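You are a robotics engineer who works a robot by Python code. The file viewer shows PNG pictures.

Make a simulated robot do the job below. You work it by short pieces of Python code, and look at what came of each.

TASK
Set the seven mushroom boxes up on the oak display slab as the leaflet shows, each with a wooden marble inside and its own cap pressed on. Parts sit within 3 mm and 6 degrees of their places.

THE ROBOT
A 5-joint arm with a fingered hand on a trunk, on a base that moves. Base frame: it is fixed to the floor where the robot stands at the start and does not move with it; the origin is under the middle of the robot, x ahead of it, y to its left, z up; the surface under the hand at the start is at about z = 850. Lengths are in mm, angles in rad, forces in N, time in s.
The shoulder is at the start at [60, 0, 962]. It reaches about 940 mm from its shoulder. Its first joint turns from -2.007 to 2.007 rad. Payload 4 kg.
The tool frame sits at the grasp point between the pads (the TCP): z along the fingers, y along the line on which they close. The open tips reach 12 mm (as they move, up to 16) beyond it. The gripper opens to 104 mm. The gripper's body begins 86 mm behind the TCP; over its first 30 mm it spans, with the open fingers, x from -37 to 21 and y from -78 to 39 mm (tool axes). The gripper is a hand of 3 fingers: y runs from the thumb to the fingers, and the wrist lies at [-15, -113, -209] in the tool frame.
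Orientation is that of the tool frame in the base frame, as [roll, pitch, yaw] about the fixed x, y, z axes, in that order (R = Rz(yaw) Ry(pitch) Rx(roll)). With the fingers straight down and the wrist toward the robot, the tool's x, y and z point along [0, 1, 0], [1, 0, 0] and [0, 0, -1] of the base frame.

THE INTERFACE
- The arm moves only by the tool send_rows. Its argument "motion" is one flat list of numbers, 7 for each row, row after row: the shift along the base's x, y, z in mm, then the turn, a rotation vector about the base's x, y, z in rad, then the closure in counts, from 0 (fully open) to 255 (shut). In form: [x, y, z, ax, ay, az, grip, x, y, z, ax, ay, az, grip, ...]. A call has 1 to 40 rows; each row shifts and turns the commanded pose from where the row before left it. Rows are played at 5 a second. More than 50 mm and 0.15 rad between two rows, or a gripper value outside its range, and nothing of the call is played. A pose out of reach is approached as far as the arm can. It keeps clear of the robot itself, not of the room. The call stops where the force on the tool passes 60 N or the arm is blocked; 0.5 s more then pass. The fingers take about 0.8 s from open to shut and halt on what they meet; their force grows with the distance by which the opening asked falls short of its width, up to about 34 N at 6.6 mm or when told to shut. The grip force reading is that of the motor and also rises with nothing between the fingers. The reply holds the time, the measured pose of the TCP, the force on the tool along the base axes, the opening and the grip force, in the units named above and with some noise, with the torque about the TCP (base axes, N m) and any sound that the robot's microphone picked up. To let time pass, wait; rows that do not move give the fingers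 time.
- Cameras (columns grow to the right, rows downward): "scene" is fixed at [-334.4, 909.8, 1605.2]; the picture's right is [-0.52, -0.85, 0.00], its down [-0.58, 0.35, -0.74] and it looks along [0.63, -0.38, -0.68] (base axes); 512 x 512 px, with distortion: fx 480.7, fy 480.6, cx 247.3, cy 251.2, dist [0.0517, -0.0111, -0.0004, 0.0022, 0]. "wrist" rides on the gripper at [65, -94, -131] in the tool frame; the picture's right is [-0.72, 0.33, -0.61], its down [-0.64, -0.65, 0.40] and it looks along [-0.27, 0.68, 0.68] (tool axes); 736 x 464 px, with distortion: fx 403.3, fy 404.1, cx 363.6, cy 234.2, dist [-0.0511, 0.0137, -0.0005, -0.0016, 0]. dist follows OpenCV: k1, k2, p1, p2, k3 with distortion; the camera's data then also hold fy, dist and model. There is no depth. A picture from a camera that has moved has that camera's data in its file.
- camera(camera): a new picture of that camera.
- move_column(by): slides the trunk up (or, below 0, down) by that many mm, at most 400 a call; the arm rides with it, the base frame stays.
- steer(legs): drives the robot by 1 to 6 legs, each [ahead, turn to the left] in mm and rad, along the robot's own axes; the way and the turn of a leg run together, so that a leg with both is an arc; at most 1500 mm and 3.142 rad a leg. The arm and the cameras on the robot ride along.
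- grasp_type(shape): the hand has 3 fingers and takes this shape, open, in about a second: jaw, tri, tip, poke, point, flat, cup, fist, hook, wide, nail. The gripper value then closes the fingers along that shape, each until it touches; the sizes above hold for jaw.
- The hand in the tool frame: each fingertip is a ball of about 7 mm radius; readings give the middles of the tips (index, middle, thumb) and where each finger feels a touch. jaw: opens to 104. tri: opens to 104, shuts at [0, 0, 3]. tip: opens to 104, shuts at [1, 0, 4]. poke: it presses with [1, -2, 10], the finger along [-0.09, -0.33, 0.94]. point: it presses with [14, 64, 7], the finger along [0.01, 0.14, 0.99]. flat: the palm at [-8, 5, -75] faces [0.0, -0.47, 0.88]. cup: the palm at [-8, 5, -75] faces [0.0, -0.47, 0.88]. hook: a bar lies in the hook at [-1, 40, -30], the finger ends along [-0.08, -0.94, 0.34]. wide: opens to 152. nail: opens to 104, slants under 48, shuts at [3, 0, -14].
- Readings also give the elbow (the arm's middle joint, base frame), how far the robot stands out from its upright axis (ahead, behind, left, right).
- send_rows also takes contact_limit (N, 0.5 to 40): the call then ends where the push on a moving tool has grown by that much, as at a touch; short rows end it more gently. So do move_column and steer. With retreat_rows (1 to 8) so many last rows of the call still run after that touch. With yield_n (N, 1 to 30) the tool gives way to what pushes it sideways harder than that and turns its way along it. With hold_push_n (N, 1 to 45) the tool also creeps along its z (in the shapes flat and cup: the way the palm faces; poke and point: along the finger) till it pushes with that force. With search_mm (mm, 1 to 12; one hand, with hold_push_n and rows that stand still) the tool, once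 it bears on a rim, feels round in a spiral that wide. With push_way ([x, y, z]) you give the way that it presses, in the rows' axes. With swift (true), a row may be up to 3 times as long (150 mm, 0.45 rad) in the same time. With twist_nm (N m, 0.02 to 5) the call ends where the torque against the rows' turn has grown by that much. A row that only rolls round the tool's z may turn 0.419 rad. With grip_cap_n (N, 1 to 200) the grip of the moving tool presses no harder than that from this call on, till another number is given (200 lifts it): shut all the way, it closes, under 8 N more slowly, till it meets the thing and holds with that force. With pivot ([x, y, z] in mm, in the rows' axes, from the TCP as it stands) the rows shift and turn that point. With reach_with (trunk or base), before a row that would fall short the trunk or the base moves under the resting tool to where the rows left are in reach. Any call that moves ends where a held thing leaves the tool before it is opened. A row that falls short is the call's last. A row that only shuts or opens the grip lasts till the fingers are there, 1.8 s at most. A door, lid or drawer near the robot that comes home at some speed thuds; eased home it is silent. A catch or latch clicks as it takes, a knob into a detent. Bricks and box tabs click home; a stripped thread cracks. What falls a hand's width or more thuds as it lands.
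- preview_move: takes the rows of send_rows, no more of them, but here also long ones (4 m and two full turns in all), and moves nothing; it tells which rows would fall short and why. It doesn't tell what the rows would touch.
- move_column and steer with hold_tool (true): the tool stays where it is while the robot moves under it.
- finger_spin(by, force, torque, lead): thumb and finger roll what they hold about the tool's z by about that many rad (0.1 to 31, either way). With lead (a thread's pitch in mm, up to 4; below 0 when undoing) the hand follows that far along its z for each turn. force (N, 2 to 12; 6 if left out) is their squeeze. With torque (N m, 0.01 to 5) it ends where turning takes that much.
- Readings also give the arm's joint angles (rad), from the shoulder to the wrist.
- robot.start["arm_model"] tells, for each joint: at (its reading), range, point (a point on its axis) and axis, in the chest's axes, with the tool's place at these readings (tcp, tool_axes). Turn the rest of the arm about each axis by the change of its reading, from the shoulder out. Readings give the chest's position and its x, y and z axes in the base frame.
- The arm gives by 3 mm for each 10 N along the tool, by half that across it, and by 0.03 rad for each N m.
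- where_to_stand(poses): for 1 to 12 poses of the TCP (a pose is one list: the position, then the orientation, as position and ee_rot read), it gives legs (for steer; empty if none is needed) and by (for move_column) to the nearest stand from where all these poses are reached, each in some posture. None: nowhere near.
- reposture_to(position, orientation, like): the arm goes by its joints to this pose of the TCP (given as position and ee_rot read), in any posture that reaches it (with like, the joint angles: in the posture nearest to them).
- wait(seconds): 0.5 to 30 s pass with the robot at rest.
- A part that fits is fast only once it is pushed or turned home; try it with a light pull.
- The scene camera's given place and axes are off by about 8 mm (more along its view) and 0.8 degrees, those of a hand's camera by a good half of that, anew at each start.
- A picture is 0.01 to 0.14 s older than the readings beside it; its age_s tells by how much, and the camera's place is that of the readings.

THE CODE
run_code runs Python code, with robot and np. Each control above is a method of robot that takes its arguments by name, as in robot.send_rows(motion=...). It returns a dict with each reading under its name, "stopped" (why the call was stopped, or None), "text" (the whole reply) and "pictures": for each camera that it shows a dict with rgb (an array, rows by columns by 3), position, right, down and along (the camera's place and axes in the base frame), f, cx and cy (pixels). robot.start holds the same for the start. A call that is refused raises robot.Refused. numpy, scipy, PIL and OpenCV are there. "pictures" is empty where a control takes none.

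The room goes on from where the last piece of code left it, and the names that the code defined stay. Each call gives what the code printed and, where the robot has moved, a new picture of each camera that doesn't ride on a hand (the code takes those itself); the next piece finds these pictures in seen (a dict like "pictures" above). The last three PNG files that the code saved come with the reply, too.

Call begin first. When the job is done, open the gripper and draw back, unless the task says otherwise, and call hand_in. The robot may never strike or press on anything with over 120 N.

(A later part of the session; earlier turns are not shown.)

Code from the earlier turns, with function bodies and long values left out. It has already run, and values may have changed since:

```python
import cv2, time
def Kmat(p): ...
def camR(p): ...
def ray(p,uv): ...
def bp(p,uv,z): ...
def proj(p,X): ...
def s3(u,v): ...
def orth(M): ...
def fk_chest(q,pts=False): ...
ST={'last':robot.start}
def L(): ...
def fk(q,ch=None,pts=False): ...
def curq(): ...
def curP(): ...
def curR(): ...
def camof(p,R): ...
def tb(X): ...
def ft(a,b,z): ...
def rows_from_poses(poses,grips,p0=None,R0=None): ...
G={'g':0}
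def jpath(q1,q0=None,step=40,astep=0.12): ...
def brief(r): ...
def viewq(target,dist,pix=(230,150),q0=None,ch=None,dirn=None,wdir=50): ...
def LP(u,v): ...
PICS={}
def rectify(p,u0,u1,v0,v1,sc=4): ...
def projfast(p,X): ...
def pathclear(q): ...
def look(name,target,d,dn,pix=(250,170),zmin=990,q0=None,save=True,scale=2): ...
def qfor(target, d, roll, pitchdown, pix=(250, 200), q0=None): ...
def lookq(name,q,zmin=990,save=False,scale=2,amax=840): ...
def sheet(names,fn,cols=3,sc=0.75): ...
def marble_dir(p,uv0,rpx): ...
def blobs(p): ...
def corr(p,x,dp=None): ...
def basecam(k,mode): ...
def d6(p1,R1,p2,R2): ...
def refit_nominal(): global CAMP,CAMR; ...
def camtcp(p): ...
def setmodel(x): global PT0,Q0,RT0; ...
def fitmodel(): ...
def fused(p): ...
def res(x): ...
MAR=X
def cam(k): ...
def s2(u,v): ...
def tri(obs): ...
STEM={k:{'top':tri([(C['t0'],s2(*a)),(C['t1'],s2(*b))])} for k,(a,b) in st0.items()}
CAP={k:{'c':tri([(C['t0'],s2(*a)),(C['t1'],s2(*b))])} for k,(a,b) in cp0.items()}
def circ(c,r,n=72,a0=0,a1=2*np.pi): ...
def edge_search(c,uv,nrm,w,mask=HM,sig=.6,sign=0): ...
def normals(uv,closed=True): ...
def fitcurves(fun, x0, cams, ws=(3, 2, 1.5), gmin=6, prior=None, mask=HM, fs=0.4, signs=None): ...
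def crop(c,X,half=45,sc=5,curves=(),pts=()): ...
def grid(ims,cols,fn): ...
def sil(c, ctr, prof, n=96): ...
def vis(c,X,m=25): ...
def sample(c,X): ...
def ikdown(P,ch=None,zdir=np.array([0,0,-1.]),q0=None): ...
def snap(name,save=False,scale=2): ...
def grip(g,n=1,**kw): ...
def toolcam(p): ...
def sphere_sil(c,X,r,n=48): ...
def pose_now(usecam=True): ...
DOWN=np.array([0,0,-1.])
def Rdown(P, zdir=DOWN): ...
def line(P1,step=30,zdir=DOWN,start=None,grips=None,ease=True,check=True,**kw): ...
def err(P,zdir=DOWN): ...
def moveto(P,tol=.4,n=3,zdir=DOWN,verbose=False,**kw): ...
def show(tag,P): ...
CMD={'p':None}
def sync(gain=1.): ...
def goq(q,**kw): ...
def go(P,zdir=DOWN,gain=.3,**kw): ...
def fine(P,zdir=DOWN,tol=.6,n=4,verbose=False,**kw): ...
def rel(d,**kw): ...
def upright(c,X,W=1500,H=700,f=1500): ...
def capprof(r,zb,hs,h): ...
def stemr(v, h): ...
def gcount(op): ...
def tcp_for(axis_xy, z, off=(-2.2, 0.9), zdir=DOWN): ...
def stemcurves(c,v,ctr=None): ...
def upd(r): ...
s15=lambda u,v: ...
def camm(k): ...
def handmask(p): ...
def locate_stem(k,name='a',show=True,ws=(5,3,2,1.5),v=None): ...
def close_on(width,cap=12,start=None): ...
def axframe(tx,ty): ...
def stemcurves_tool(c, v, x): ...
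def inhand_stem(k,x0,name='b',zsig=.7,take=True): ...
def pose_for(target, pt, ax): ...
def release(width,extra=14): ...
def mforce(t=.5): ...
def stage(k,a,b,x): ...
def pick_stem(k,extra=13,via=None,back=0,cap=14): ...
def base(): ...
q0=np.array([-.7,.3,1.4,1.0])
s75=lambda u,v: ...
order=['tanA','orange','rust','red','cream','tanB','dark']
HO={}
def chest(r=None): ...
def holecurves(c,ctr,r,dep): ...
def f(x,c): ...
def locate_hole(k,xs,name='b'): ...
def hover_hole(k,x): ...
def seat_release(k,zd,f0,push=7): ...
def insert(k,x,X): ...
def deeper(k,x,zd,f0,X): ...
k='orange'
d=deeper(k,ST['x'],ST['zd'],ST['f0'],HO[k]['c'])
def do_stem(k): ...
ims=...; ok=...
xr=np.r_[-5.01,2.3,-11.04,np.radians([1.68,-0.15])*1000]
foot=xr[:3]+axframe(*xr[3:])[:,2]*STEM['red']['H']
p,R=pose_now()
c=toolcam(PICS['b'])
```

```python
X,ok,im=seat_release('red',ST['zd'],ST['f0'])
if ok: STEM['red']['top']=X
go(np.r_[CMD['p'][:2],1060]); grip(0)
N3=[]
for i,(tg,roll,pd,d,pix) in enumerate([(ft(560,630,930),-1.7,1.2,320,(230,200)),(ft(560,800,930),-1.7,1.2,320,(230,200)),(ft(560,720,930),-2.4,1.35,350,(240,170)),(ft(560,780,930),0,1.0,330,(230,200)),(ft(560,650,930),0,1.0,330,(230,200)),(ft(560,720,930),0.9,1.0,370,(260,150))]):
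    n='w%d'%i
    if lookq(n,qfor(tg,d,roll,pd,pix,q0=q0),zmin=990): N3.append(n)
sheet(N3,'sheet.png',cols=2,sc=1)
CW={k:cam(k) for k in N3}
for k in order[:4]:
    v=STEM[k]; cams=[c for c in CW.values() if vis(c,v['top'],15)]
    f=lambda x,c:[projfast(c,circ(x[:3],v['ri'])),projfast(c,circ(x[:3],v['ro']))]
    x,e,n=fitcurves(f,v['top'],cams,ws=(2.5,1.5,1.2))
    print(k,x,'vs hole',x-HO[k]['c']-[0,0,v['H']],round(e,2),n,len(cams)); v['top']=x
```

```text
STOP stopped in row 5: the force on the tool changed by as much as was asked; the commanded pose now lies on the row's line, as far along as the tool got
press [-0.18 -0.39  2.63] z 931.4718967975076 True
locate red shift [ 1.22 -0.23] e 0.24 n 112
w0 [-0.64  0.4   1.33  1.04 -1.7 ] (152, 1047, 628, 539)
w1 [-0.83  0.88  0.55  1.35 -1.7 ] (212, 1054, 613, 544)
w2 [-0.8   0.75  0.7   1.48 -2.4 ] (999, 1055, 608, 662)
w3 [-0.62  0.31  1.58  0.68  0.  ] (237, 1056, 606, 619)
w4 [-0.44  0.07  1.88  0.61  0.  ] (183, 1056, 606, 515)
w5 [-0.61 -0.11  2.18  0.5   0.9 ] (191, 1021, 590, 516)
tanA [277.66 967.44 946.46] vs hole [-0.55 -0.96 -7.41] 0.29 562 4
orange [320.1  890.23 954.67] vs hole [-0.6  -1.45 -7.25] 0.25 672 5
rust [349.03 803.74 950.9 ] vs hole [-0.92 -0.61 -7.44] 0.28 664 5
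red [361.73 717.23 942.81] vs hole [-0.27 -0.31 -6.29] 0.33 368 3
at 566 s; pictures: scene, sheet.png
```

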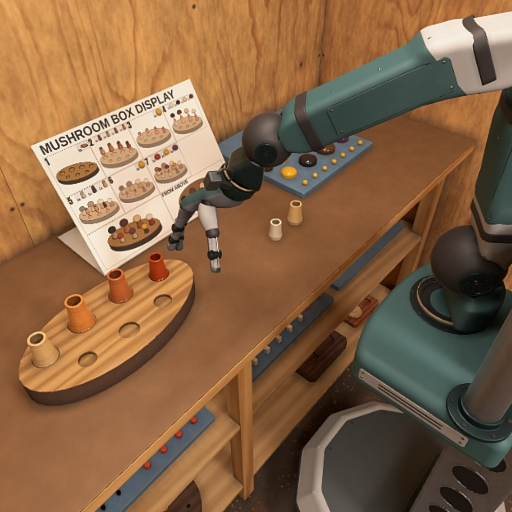

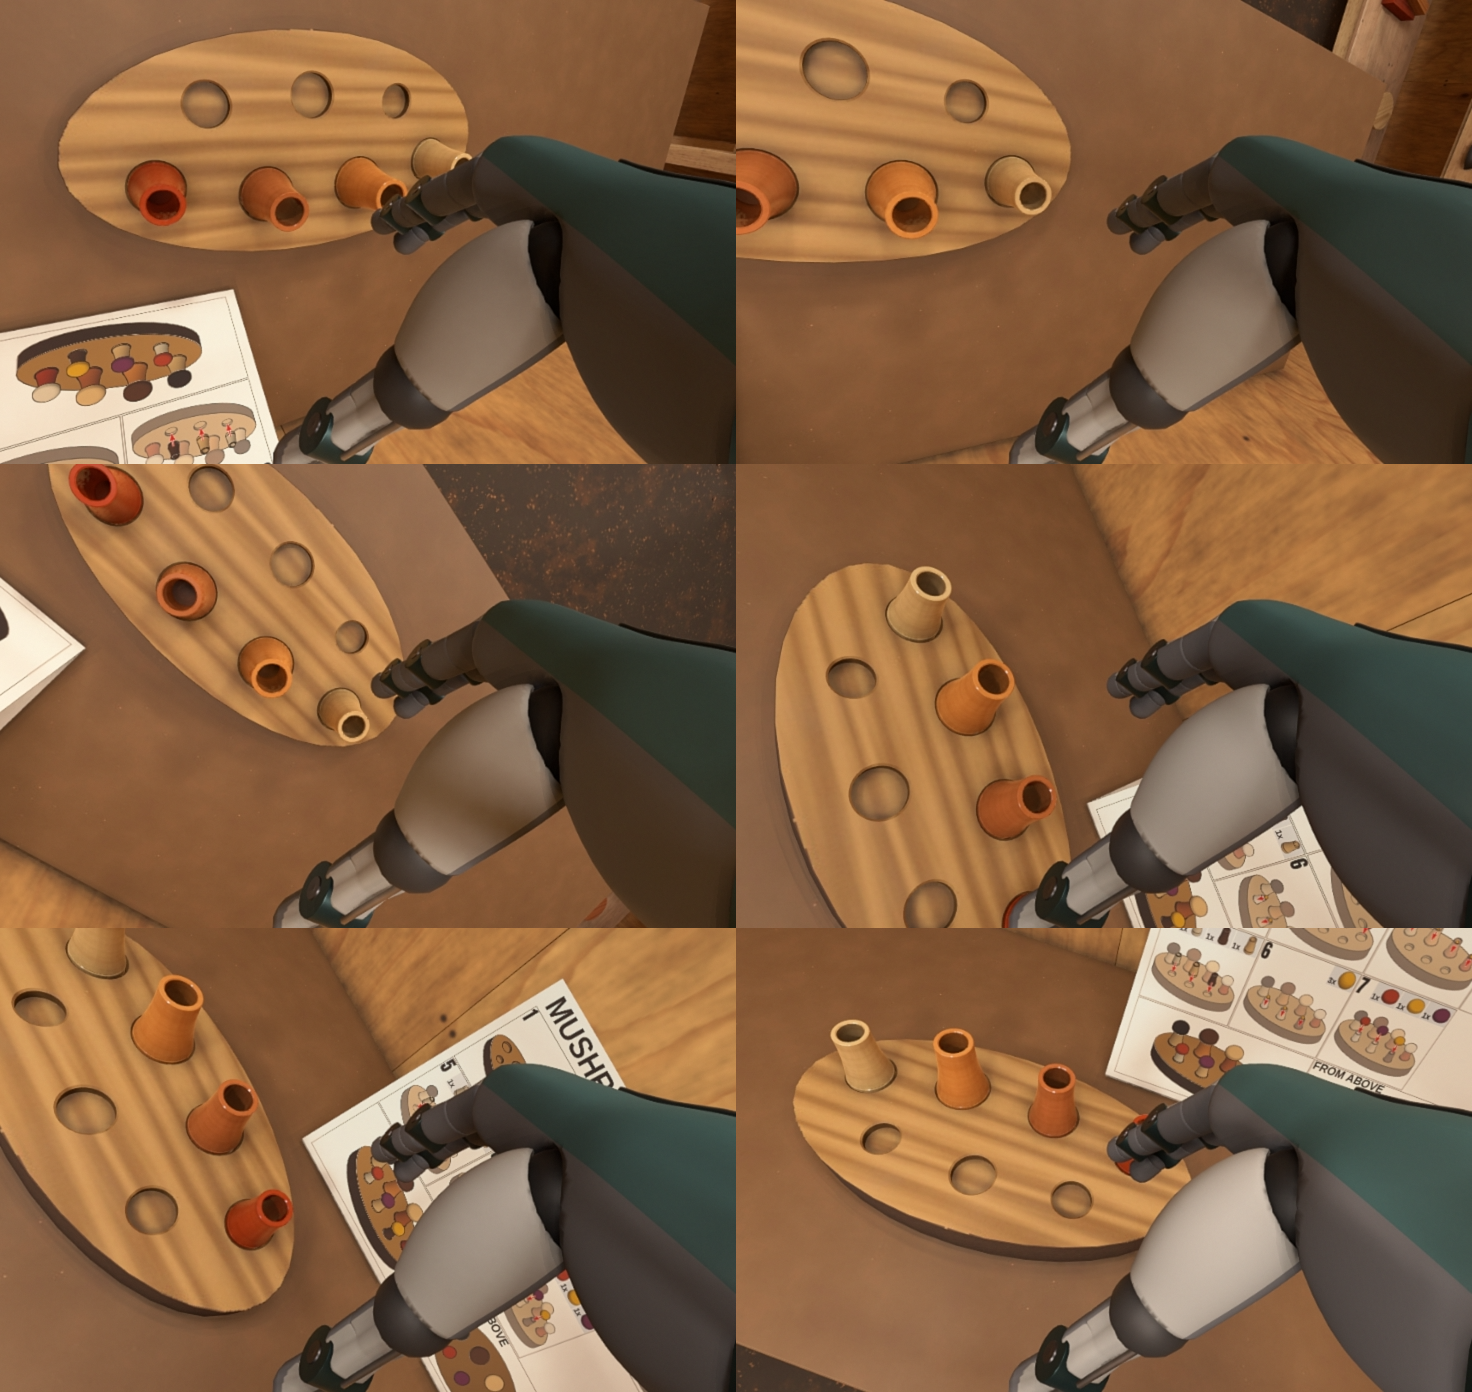

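```python
goq(ikdown(ft(500,250,1080))[0])
N4=[]
q0r=np.array([.6,.5,1.1,1.1])
for i,(tg,roll,pd,d,pix) in enumerate([(ft(600,-30,875),-1.7,1.2,340,(240,200)),(ft(600,-30,875),-2.5,1.3,340,(240,180)),(ft(600,-30,875),0,1.0,350,(220,210)),(ft(600,-30,875),-0.8,1.1,350,(230,210)),(ft(600,20,875),0.8,1.1,350,(240,170))]):
    n='x%d'%i
    if lookq(n,qfor(tg,d,roll,pd,pix,q0=q0r),zmin=965): N4.append(n)
CX={k:cam(k) for k in N4}
ob=[[] for i in range(7)]
for k,c in CX.items():
    for uv,r in blobs(c):
        X=bp(c,uv,874)[0]; d=np.linalg.norm(MAR-X,axis=1); j=d.argmin()
        if d[j]<15:
            o=marble_dir(c,uv,r+.5)
            if o: ob[j].append((c,o[0]))
MAR2=MAR.copy()
for j in range(7):
    if len(ob[j])>=2:
        X=tri(ob[j]); Xp=np.mean([bp(c,uv,874)[0] for c,uv in ob[j]],0); print(j,len(ob[j]),X-MAR[j],Xp-MAR[j]); MAR2[j]=Xp
for k,v in CAP.items():
    cams=[c for c in CX.values() if vis(c,v['c'],25)]
    f=lambda x,c:[sil(c,x[:2],capprof(v['r'],869,v['hs'],v['h']))]
    x,e,n=fitcurves(f,v['c'][:2],cams,ws=(3,2,1.5)); print(k,x-v['c'][:2],round(e,2),n,len(cams)); v['c']=np.r_[x,869]
MAR=MAR2
sheet(N4[:4],'sheet.png',cols=2,sc=1)
```

```text
x0 [ 0.51  0.53  1.24  1.   -1.7 ] (166, 1018, 662, -76)
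x1 [ 0.44  0.55  1.23  1.1  -2.5 ] (999, 1007, 659, -78)
x2 [0.71 0.2  1.82 0.55 0.  ] (999, 1007, 649, -96)
x3 [ 0.62  0.41  1.42  0.84 -0.8 ] (999, 1025, 627, -96)
x4 [0.63 0.02 2.15 0.51 0.8 ] (999, 976, 628, -54)
0 4 [ 0.45 -0.46 -0.2 ] [ 0.42 -0.49  0.03]
1 5 [ 0.15 -0.35  0.05] [ 0.15 -0.35  0.04]
2 5 [ 0.09 -0.26  0.05] [ 0.09 -0.27  0.04]
3 5 [ 0.05 -0.16  0.09] [ 0.07 -0.18  0.03]
4 5 [ 0.03 -0.07  0.05] [ 0.04 -0.08  0.03]
5 5 [-0.02  0.04  0.07] [-0.01  0.02  0.03]
6 5 [-0.1   0.15  0.14] [-0.06  0.07  0.03]
yellow [-0.35 -1.04] 0.43 428 5
black [ 0.05 -0.14] 0.23 480 5
tan [-0.37 -0.27] 0.38 411 5
brown [-0.09 -0.15] 0.27 469 5
red [-0.4  -0.12] 0.29 480 5
purple [-0.13 -0.01] 0.27 465 5
cream [-0.41 -0.08] 0.28 459 5
at 596 s; pictures: scene, sheet.png
```

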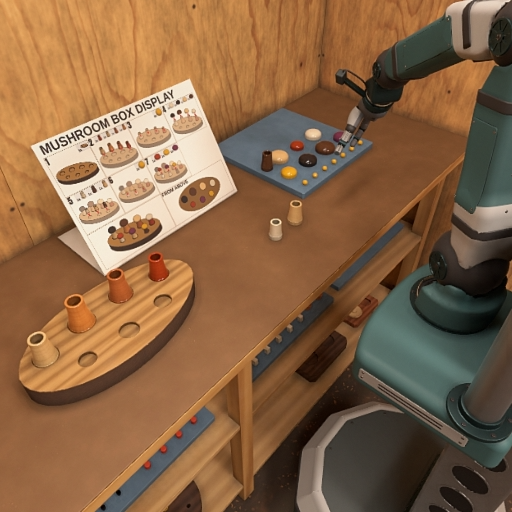

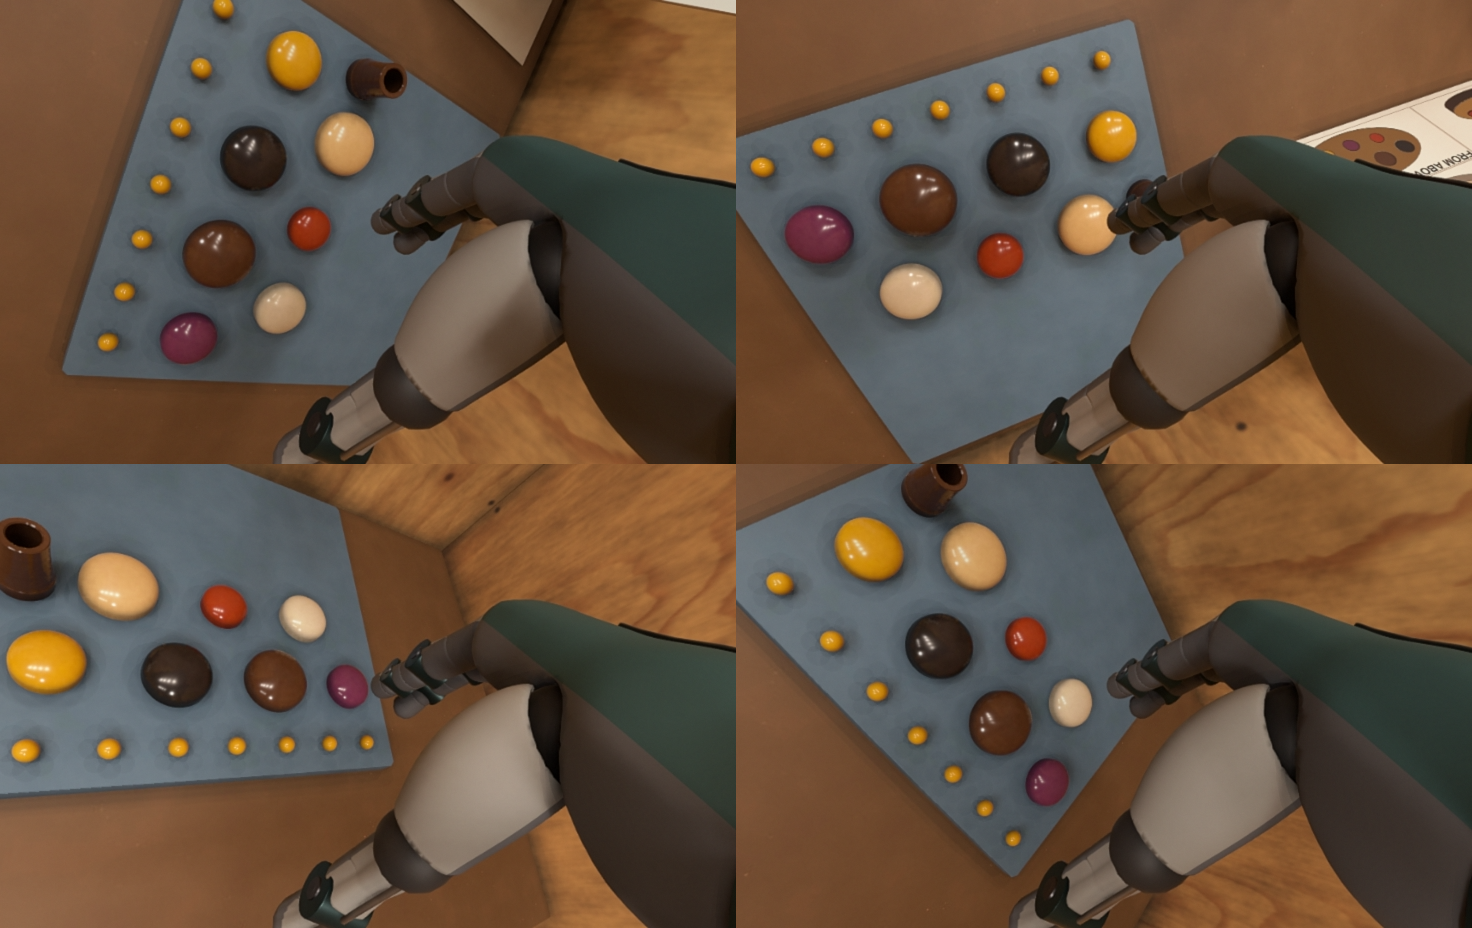

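```python
def locate_marble(X0,name='a',free=False):
    snap(name); c=camm(name)
    f=lambda x,c:[sphere_sil(c,np.r_[x,X0[2]],6.9)]
    x,e,n=fitcurves(f,X0[:2],[c],ws=(5,3,2),gmin=8)
    d=x-X0[:2]; print('marble shift',d,'e',round(e,2),'n',n)
    return np.r_[x,X0[2]],(n>25 and e<.7 and np.linalg.norm(d)<3),crop(c,X0,half=100,sc=3,curves=f(x,c))
MOFF=(-2.5,1.7)
goq(ikdown(ft(510,100,1010))[0])
grip(gcount(27),2); print(L()['opening'],L()['fingertips'])
j=0; T=tcp_for(MAR[j],905,MOFF); rad=Rdown(T)[0][:,1]*[1,1,0]
go(T-14*rad+[0,0,40]); go(T-14*rad)
X,ok,im=locate_marble(MAR[j]); ims=[im]
if ok:
    X=(X+MAR[j])/2
    fine(tcp_for(X,895,MOFF),tol=.7); fine(tcp_for(X,884,MOFF),tol=.6,contact_limit=3,step=4); f0=mforce()
    r=go(tcp_for(X,876,MOFF),step=1,ease=False,contact_limit=2,gain=0); f1=mforce(); p,R=pose_now(); print('touch',p,f1-f0,L().get('touch'),L()['fingertips'],'marble in tool',R.T@(X-p))
    snap('b'); c=camm('b'); ims.append(crop(c,X,half=100,sc=3,curves=[sphere_sil(c,X,7)]))
grid(ims,3,'g.png')
```

```text
26.6 [[6.7, 20.6, 4.3], [-11.1, 21.2, 4.1], [0.4, -22.0, 2.7]]
marble shift [0.55 0.33] e 0.21 n 45
STOP stopped in row 6: the force on the tool changed by as much as was asked; the commanded pose now lies on the row's line, as far along as the tool got
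touch [488.44 251.02 880.44] [ 0.39 -0.67  0.37] [[10.2, 22.1, 12.0], None, None] [[6.7, 20.6, 4.3], [-11.1, 21.2, 4.1], [0.3, -21.3, 2.2]] marble in tool [-3.08  1.79  6.44]
at 613 s; pictures: scene, g.png
```

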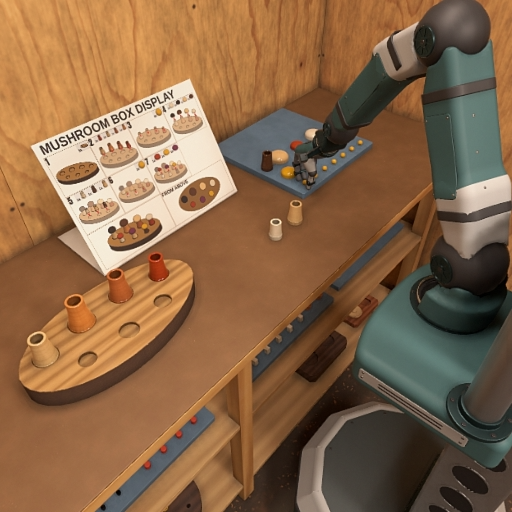

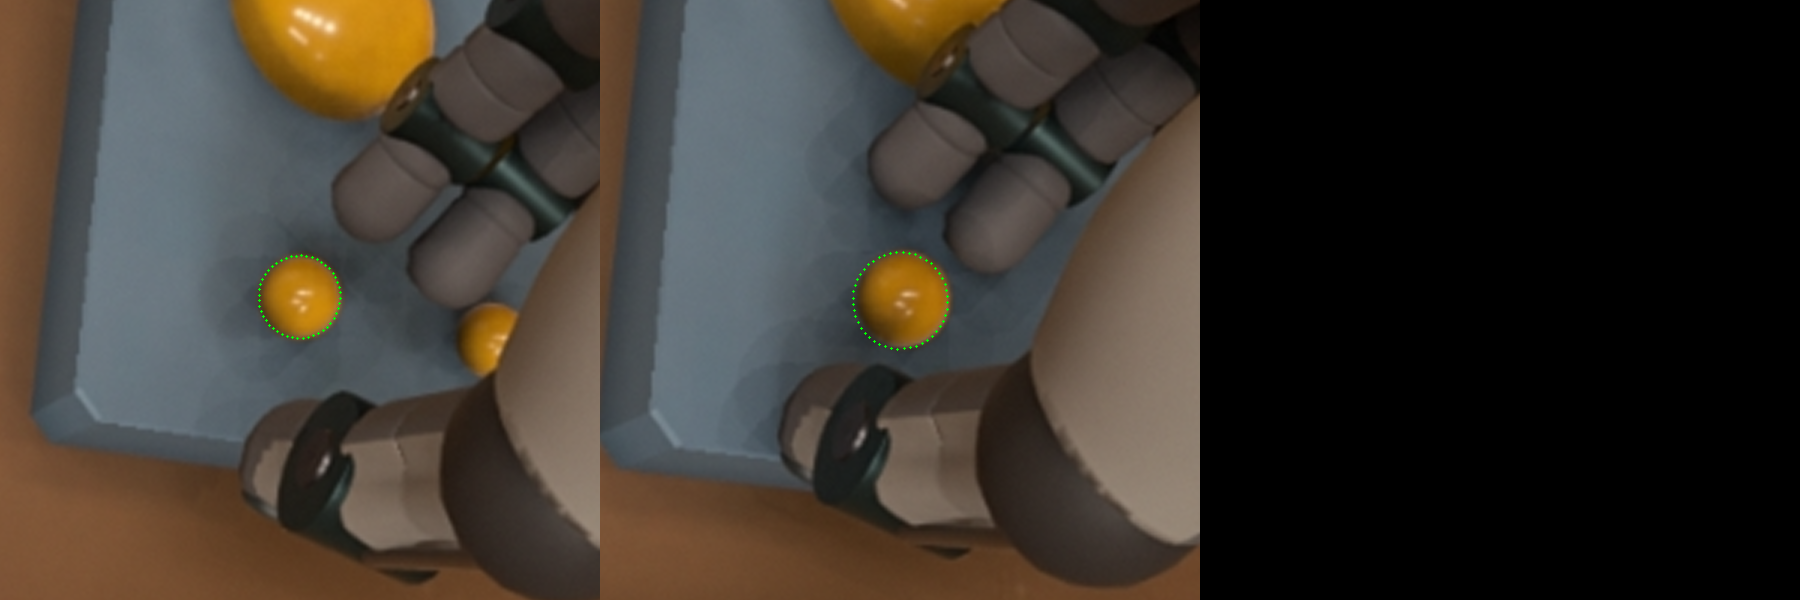

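```python
def close_marble(cap=5):
    gs=list(np.linspace(G['g'],228,8)[1:])+[235,245,255,255]
    G['g']=255
    r=upd(robot.send_rows(motion=sum([[0,0,0,0,0,0,float(g)] for g in gs],[]),grip_cap_n=cap)); print('closed: open',r['opening'],'gf',r['grip_force'],'F',r['wrist_force'],'tips',r['fingertips'],r.get('touch'),r['stopped']); return r
def inhand_marble(x0,name='b'):
    snap(name); p=PICS[name]; c=toolcam(p); x0=np.array(x0,float)
    # yellow pixels near the expected place
    u=projfast(c,x0[None])[0]; hsv=cv2.cvtColor(p['rgb'],cv2.COLOR_RGB2HSV)
    m=(hsv[...,0]>=12)&(hsv[...,0]<=26)&(hsv[...,1]>190)&(hsv[...,2]>60); yy,xx=np.mgrid[:464,:736]; m&=(xx-u[0])**2+(yy-u[1])**2<24**2
    print('marble px',m.sum(),'centroid-exp',(np.array([xx[m].mean(),yy[m].mean()])-u) if m.any() else None,'open',L()['opening'],'gf',L()['grip_force'],L().get('touch'))
    return m.sum(),crop(c,x0,half=60,sc=5,curves=[sphere_sil(c,x0,7)])
r=close_marble(); xm=np.array([-2.6,1.7,6.4])
n,im=inhand_marble(xm); ims=[im]
rel([0,0,4],step=2); upd(robot.wait(seconds=1)); n,im=inhand_marble(xm); ims.append(im)
grid(ims,3,'g.png')
```

```text
closed: open 9.3 gf 4.0 F [1.1, 0.4, 0.6] tips [[6.0, 9.9, 4.0], [-11.0, 12.3, 3.1], [0.7, -9.9, 1.8]] [[2.4, 6.9, 4.8], [-7.2, 8.6, 4.9], [-0.7, -3.8, 3.7]] None
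marble px 217 centroid-exp [ 3.45 -7.53] open 9.3 gf 4.0 [[2.4, 6.9, 4.8], [-7.2, 8.6, 4.9], [-0.7, -3.8, 3.7]]
marble px 156 centroid-exp [ 3.02 -7.36] open 10.0 gf 3.3 [[2.5, 6.2, 4.4], [-8.4, 7.9, 5.6], [-1.7, -4.0, 5.0]]
at 619 s; pictures: scene, g.png
```

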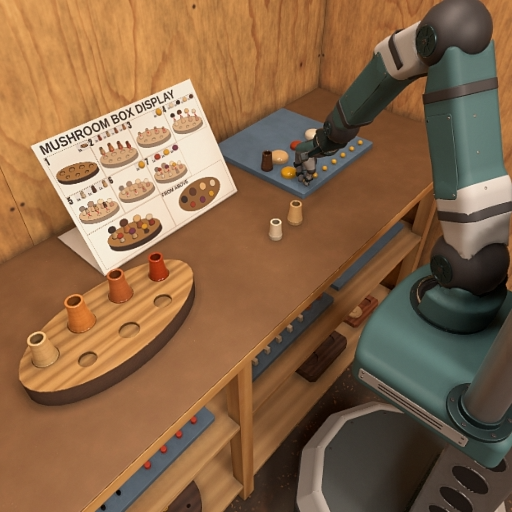

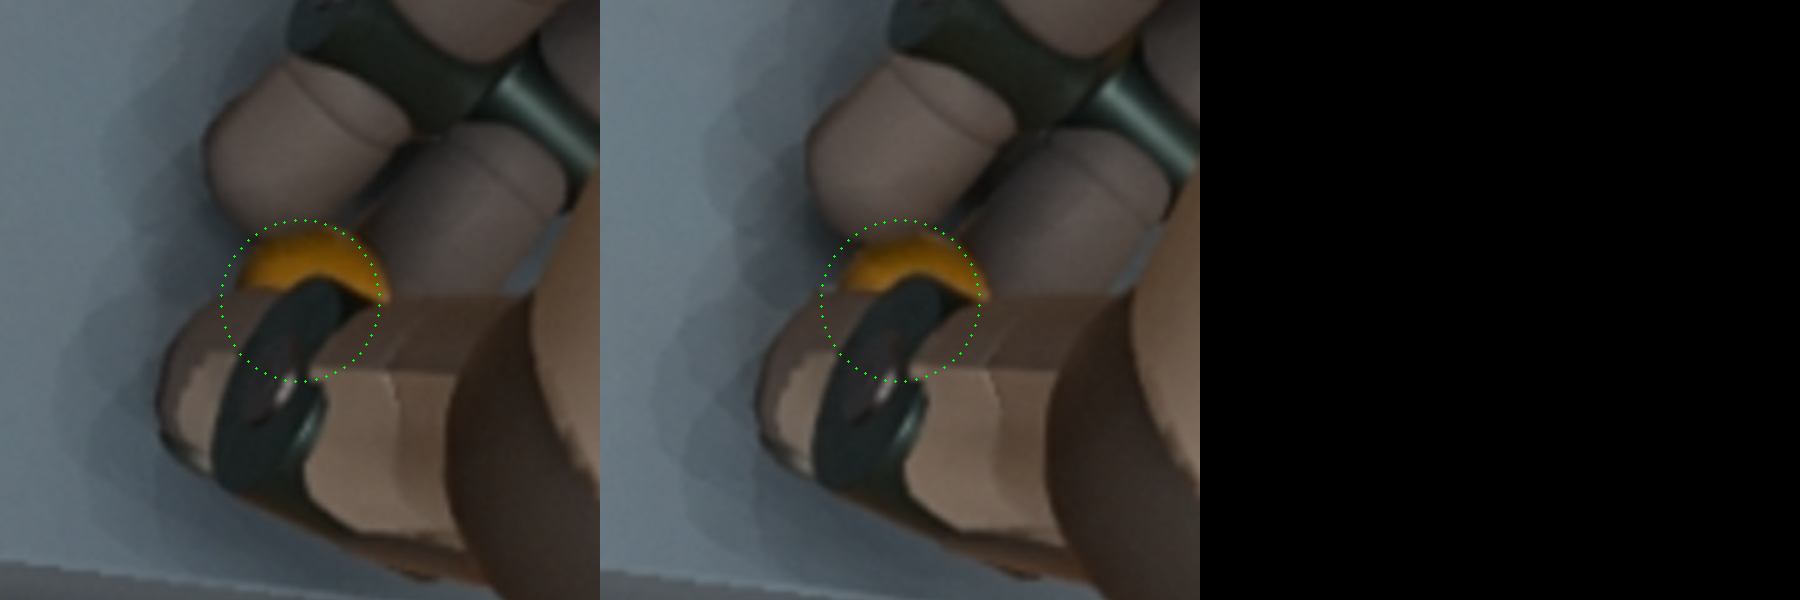

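```python
ims=[]
for i in range(3):
    upd(robot.wait(seconds=2.5)); n,im=inhand_marble(xm); ims.append(im); print(L()['fingertips'])
grid(ims,3,'g.png')
```

```text
marble px 112 centroid-exp [ 2.72 -8.07] open 9.9 gf 4.0 [[2.1, 5.6, 5.6], [-8.0, 7.3, 5.4], [-1.3, -3.9, 5.1]]
[[5.4, 9.6, 3.4], [-11.0, 12.3, 3.1], [1.7, -10.3, 2.4]]
marble px 109 centroid-exp [ 3.47 -7.79] open 10.0 gf 3.6 [[0.7, 6.1, 4.3], [-8.5, 7.0, 4.9], [-1.7, -3.7, 5.4]]
[[5.4, 9.6, 3.4], [-11.0, 12.3, 3.1], [1.7, -10.3, 2.4]]
marble px 118 centroid-exp [ 2.78 -7.96] open 10.0 gf 3.1 [[1.4, 6.2, 4.6], [-8.2, 6.9, 4.6], [-2.9, -4.2, 5.0]]
[[5.4, 9.6, 3.4], [-11.0, 12.3, 3.1], [1.7, -10.3, 2.4]]
at 627 s; pictures: scene, g.png
```

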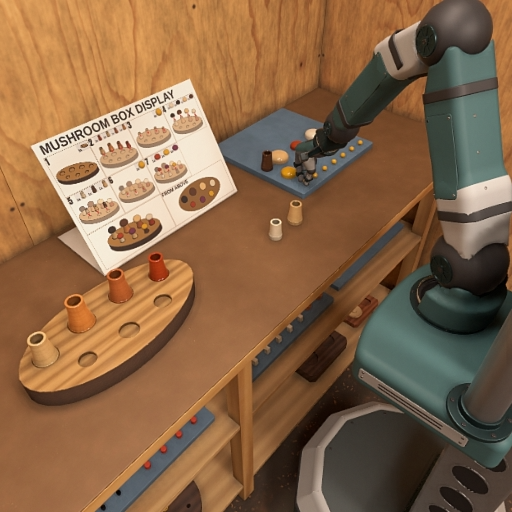

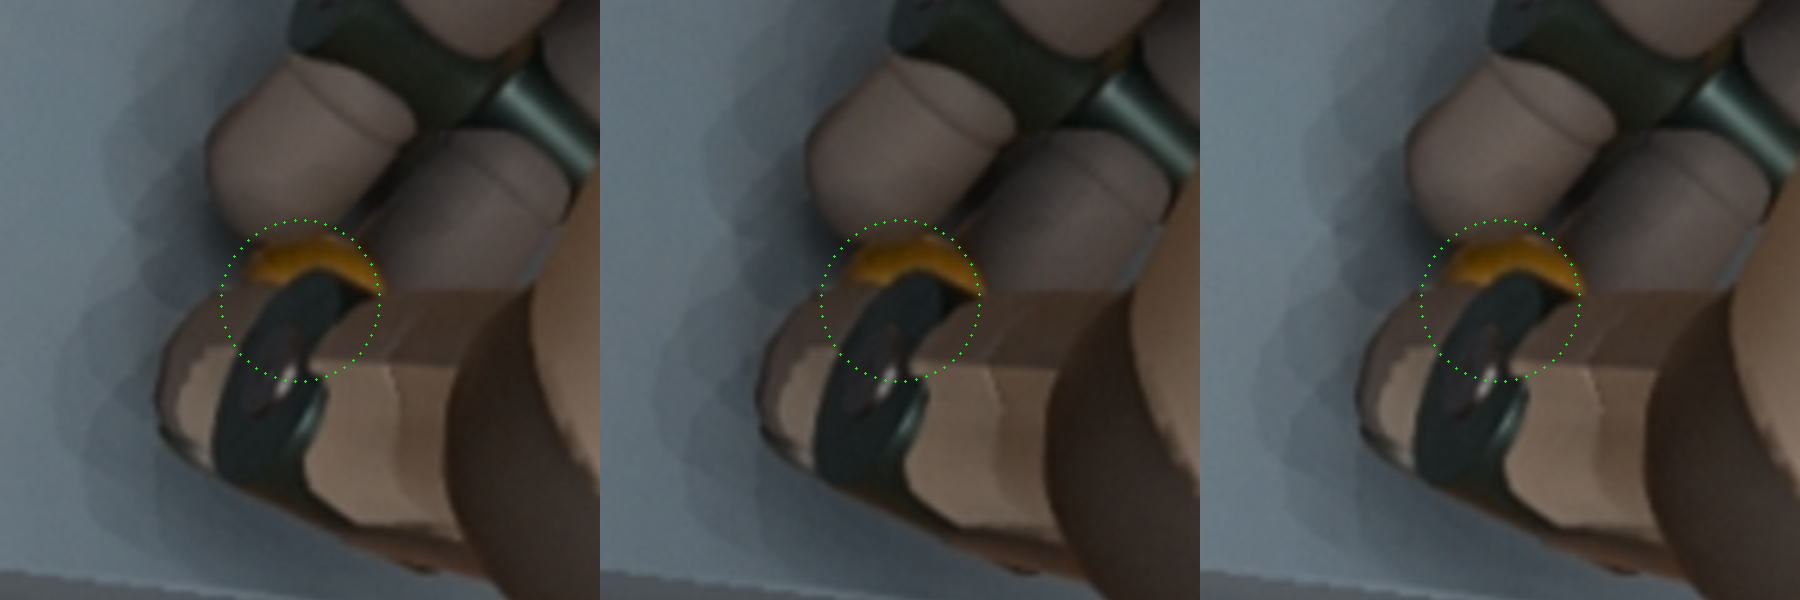

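```python
ims=[]
for i in range(3):
    r=upd(robot.send_rows(motion=[0,0,6,0,0,0,255, 0,0,6,0,0,0,255, 0,0,-6,0,0,0,255, 0,0,-6,0,0,0,255]*3))
    n,im=inhand_marble(xm); ims.append(im); print(L()['fingertips'],r['stopped'])
grid(ims,3,'g.png')
```

```text
marble px 108 centroid-exp [ 3.46 -7.81] open 10.0 gf 3.6 [[1.3, 6.2, 4.6], [-8.5, 7.3, 5.4], [-1.8, -4.2, 4.8]]
[[5.4, 9.6, 3.4], [-11.0, 12.3, 3.1], [1.7, -10.3, 2.4]] None
marble px 0 centroid-exp None open 0.0 gf 2.9 None
[[5.2, 5.5, 5.5], [-11.3, 5.8, 3.7], [-0.5, -6.3, 3.5]] stopped in row 8: the held thing left the tool; the commanded pose is now the measured one
marble px 0 centroid-exp None open 0.0 gf 5.1 None
[[6.2, 4.8, 4.1], [-11.0, 3.8, 2.3], [-1.9, -4.5, 3.6]] None
at 635 s; pictures: scene, g.png
```

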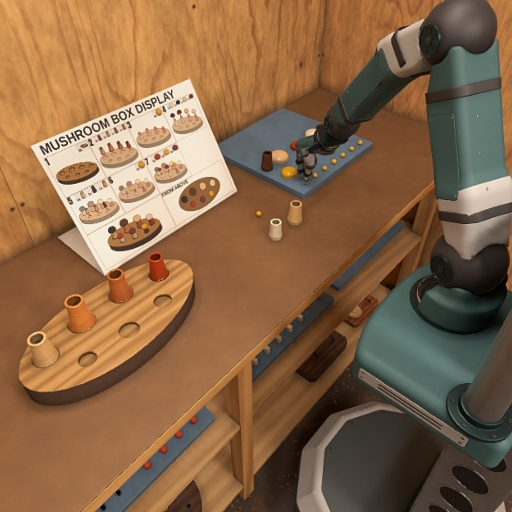

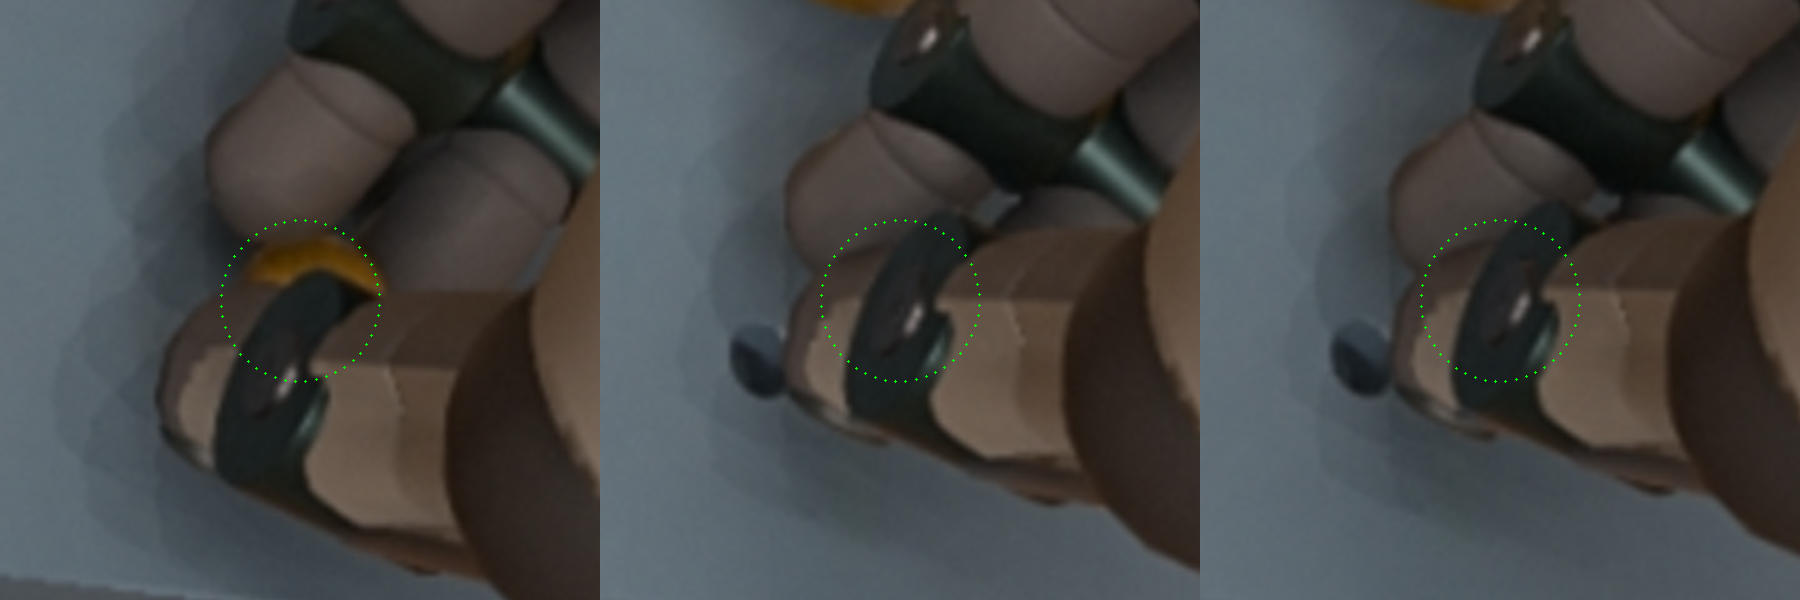

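```python
def scene_marble():
    s=robot.camera(camera='scene')['pictures']['scene']; return s
a=scene_marble(); CMD['p']=None
go(np.r_[curP()[:2],990]); upd(robot.wait(seconds=2)); b=scene_marble()
for s in (a,b):
    hsv=cv2.cvtColor(s['rgb'],cv2.COLOR_RGB2HSV); m=(hsv[...,0]>=15)&(hsv[...,0]<=28)&(hsv[...,1]>190)&(hsv[...,2]>130); m[:200]=0;m[250:]=0;m[:,:235]=0;m[:,290:]=0
    yy,xx=np.nonzero(m); print(xx.mean(),yy.mean(),len(xx),tb(bp(s,(xx.mean(),yy.mean()),858)[0]))
ims=[];ims2=[]
go(ft(470,250,1080))
for sh in ('nail','tip'):
    r=upd(robot.grasp_type(shape=sh)); print(sh,r['opening'],r['fingertips'],r['position'])
    for g in (150,190,220,255):
        r=grip(g,2,grip_cap_n=3); print(g,r['opening'],r['fingertips'],r['grip_force'])
        p=snap('h'); ims2.append(crop(toolcam(p),[0,0,0],half=100,sc=2))
        ims.append(crop(scene_marble(),curP()+[0,0,20],half=40,sc=5))
grid(ims,4,'g.png'); grid(ims2,4,'g2.png')
```

```text
258.8 213.4 20 [557.66 239.   858.  ]
258.6842105263158 213.52631578947367 19 [557.55 239.58 858.  ]
nail 97.3 [[0.8, 56.8, 2.5], [-8.9, -4.7, -43.3], [-0.1, -54.8, 2.8]] [377.2, 377.5, 1080.6]
150 43.4 [[1.9, 28.8, -14.7], [-9.0, -5.4, -46.9], [1.2, -29.0, -14.9]] 0.0
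190 27.1 [[2.5, 19.6, -13.7], [-9.0, -5.4, -46.9], [2.2, -20.7, -14.5]] 0.1
220 15.0 [[3.2, 12.9, -14.2], [-8.2, -3.6, -48.4], [1.9, -16.2, -15.7]] 0.1
255 0.0 [[4.6, 5.2, -13.0], [-9.1, -3.8, -47.6], [2.0, -7.5, -13.8]] 3.4
tip 92.2 [[-0.4, 55.8, 3.0], [-9.1, -3.8, -47.6], [1.2, -55.9, 3.1]] [377.2, 377.5, 1080.5]
150 43.1 [[0.2, 27.3, 4.0], [-9.1, -3.8, -47.6], [-0.4, -29.9, 3.3]] 0.1
190 26.9 [[2.1, 19.8, 4.3], [-9.1, -3.8, -47.6], [0.4, -22.3, 3.2]] 0.1
220 16.3 [[0.9, 13.5, 2.9], [-9.1, -4.0, -48.7], [-0.5, -12.3, 2.4]] 2.6
255 0.1 [[2.4, 3.6, 4.4], [-8.6, -3.9, -50.0], [-0.1, -7.3, 3.5]] 3.4
at 657 s; pictures: scene, g.png, g2.png
```

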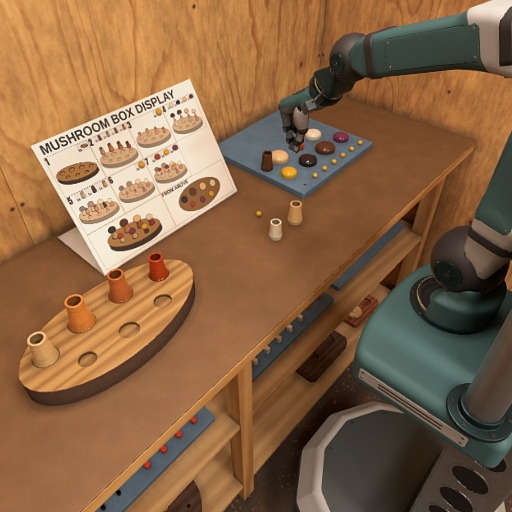

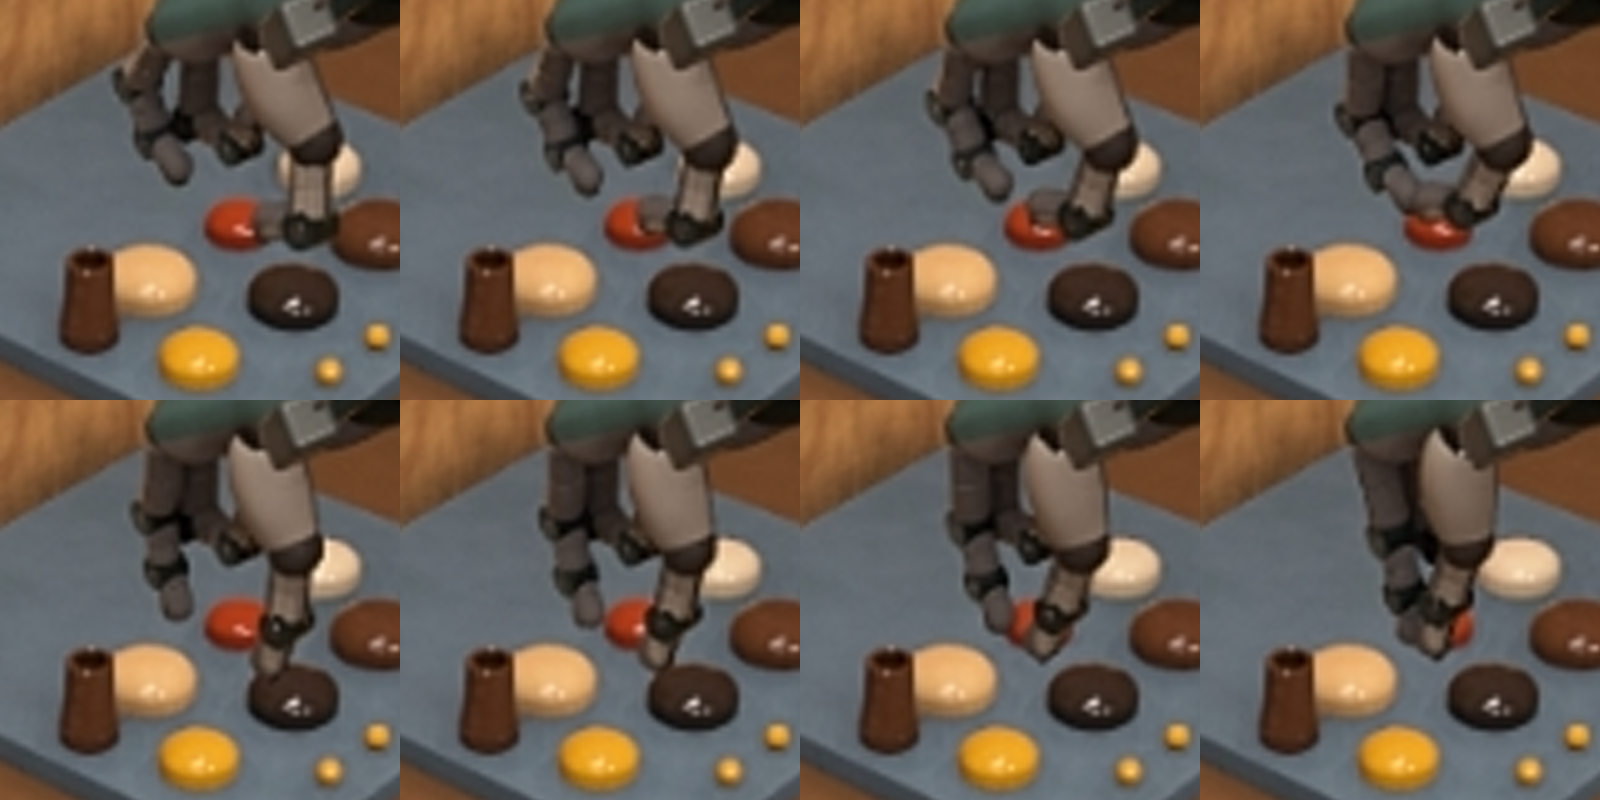

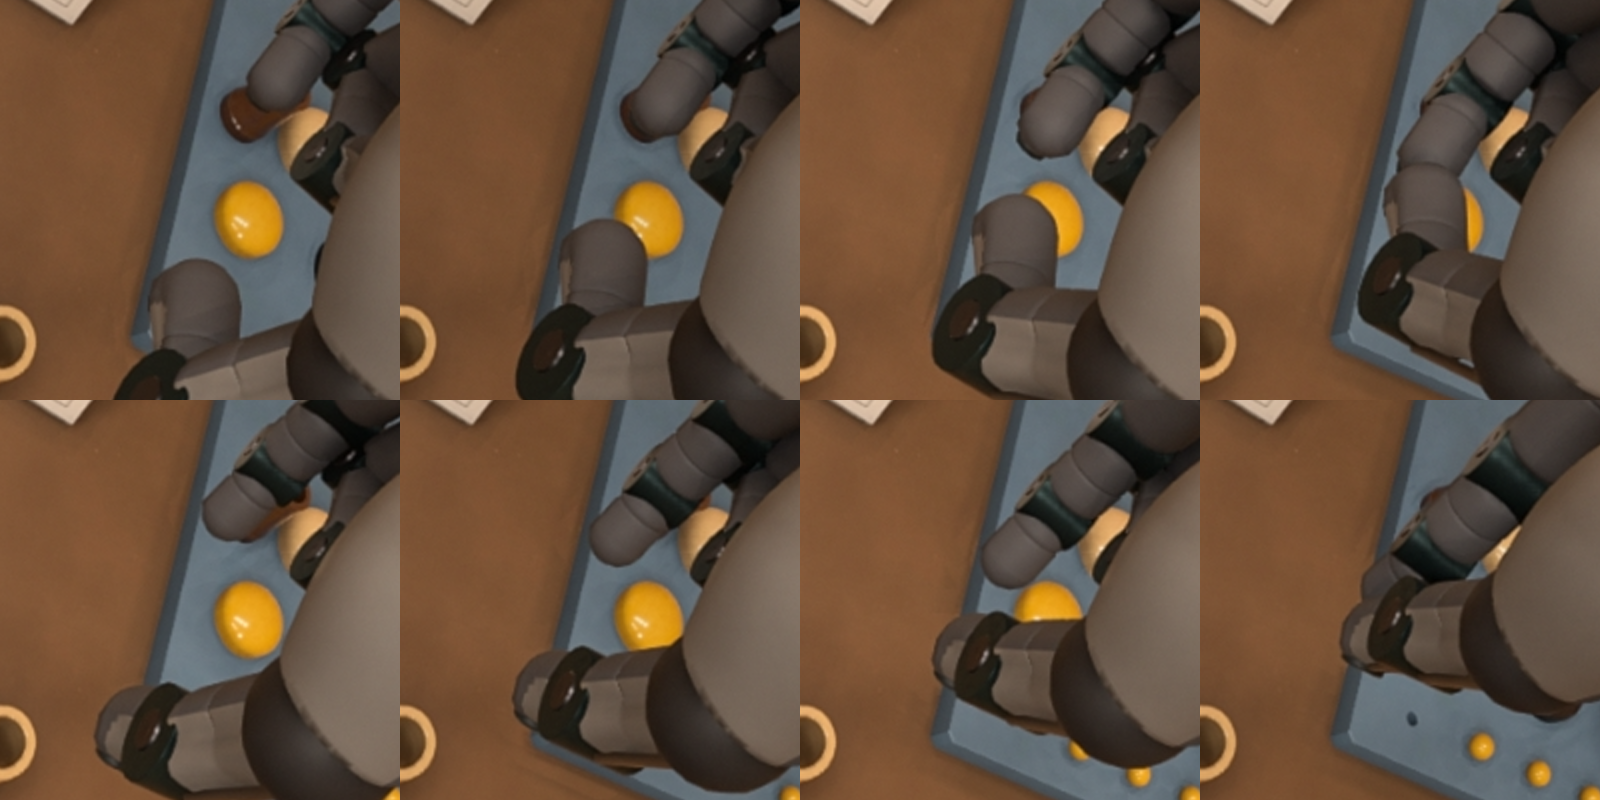

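```python
r=upd(robot.grasp_type(shape='jaw')); G['g']=0; CMD['p']=None
grip(gcount(28),2,grip_cap_n=10)
Xm=ft(553,262,858)
T=tcp_for(Xm,960,MOFF); rad=Rdown(T)[0][:,1]*[1,1,0]
go(T-25*rad+[0,0,20]); upd(robot.wait(seconds=.5)); snap('a'); c=camm('a')
def find_yellow(c,X0,rad=60):
    hsv=cv2.cvtColor(c['rgb'],cv2.COLOR_RGB2HSV); u=projfast(c,np.array(X0)[None])[0]
    m=((hsv[...,0]>=16)&(hsv[...,0]<=26)&(hsv[...,1]>205)&(hsv[...,2]>90)).astype(np.uint8)
    n,lab,st,cen=cv2.connectedComponentsWithStats(m)
    cs=[cen[i] for i in range(1,n) if 60<st[i,4]<1200 and np.linalg.norm(cen[i]-u)<rad]
    cs.sort(key=lambda q:np.linalg.norm(q-u)); return bp(c,cs[0],X0[2])[0] if cs else None
Xm=find_yellow(c,Xm); print(Xm,tb(Xm))
X1,ok,im=locate_marble(Xm); upd(robot.wait(seconds=4)); X2,ok,im2=locate_marble(X1)
grid([im,im2],2,'g.png')
```

```text
[459.79 409.27 858.  ] [558.92 257.91 858.  ]
marble shift [0.71 0.39] e 0.52 n 48
marble shift [-0.08  0.01] e 0.48 n 48
at 668 s; pictures: scene, g.png
```

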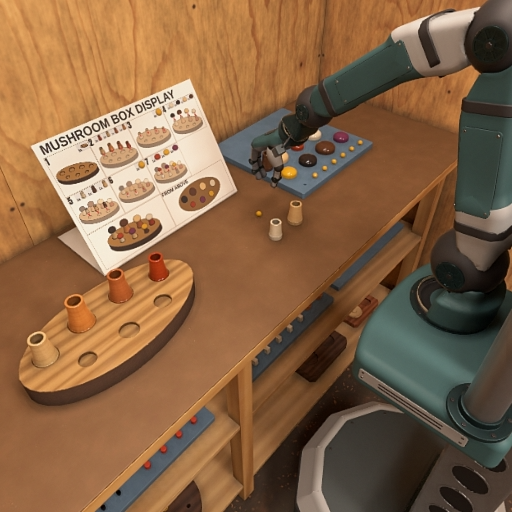

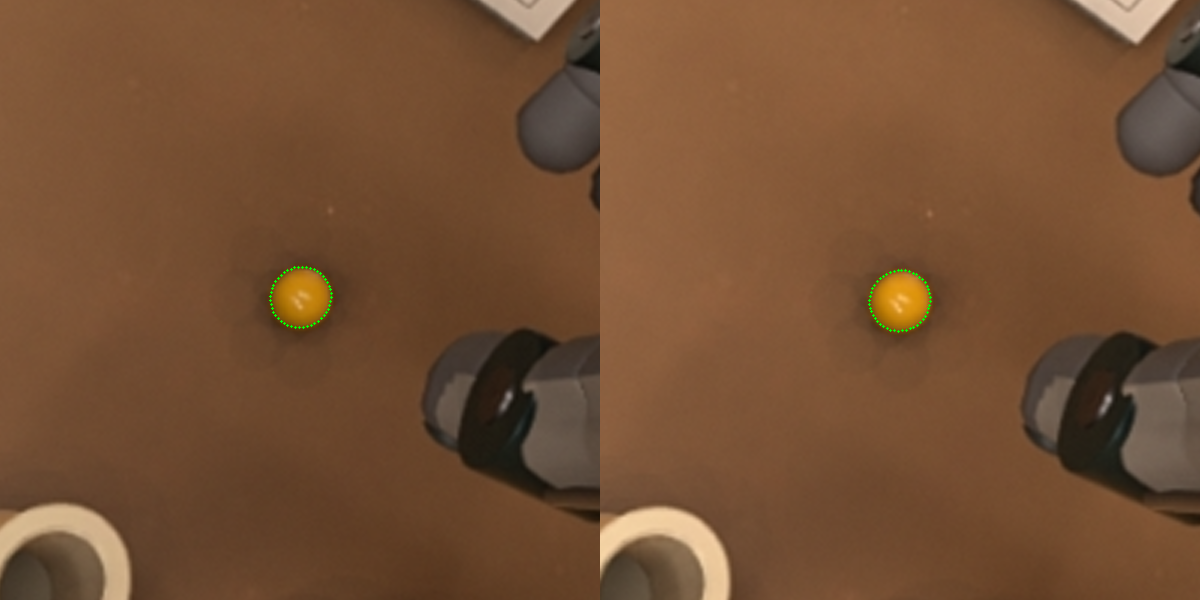

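```python
def tilt_fwd(P,th):
    rad=Rdown(np.array(P,float))[0][:,1]*[1,1,0]; rad/=np.linalg.norm(rad); return DOWN*np.cos(th)+rad*np.sin(th),rad
zd,rad=tilt_fwd(X2+[0,0,6],.05)
xm=np.array([-2.6,1.7,5.3])
def tcp_pt(target,pt,zd):
    T=np.array(target,float)+[0,0,pt[2]]
    for i in range(3): T=target-Rdown(T,zd)[0]@pt
    return T
T=tcp_pt(X2,xm,zd)
go(T-12*rad+[0,0,30],zd); X,ok,im=locate_marble(X2); ims=[im]
T=tcp_pt(X,xm,zd)
fine(T+[0,0,15],zd,tol=.8,n=1); fine(T+[0,0,4],zd,tol=.6,contact_limit=3,step=4)
grip(gcount(21),2); f0=mforce()
r=go(CMD['p']-[0,0,9],zd,step=1,ease=False,contact_limit=3,gain=0); f1=mforce(); p,R=pose_now(); print('touch',p,f1-f0,L().get('touch'),L()['fingertips'],'marble in tool',R.T@(X-p))
r=go(CMD['p']-[0,0,1.5],zd,step=.75,ease=False,gain=0); f1=mforce(); p,R=pose_now(); print('touch',p,f1-f0,L().get('touch'),L()['fingertips'],'marble in tool',R.T@(X-p))
snap('b'); c=camm('b'); ims.append(crop(c,X,half=60,sc=5,curves=[sphere_sil(c,X,7)]))
grid(ims,3,'g.png')
```

```text
marble shift [-0.02 -0.62] e 0.15 n 40
STOP stopped in row 6: the force on the tool changed by as much as was asked; the commanded pose now lies on the row's line, as far along as the tool got
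touch [458.73 411.23 862.74] [-0.07  0.45  0.04] [None, None, [3.6, -23.0, 11.3]] [[5.6, 18.4, 3.5], [-11.6, 18.7, 4.2], [0.0, -18.7, 2.9]] marble in tool [-2.42  1.07  4.8 ]
touch [458.62 411.27 862.48] [ 0.33 -0.38  2.66] [None, None, [3.9, -22.1, 11.5]] [[5.6, 18.4, 3.5], [-11.6, 18.7, 4.2], [0.0, -18.7, 2.9]] marble in tool [-2.48  1.19  4.54]
at 681 s; pictures: scene, g.png
```

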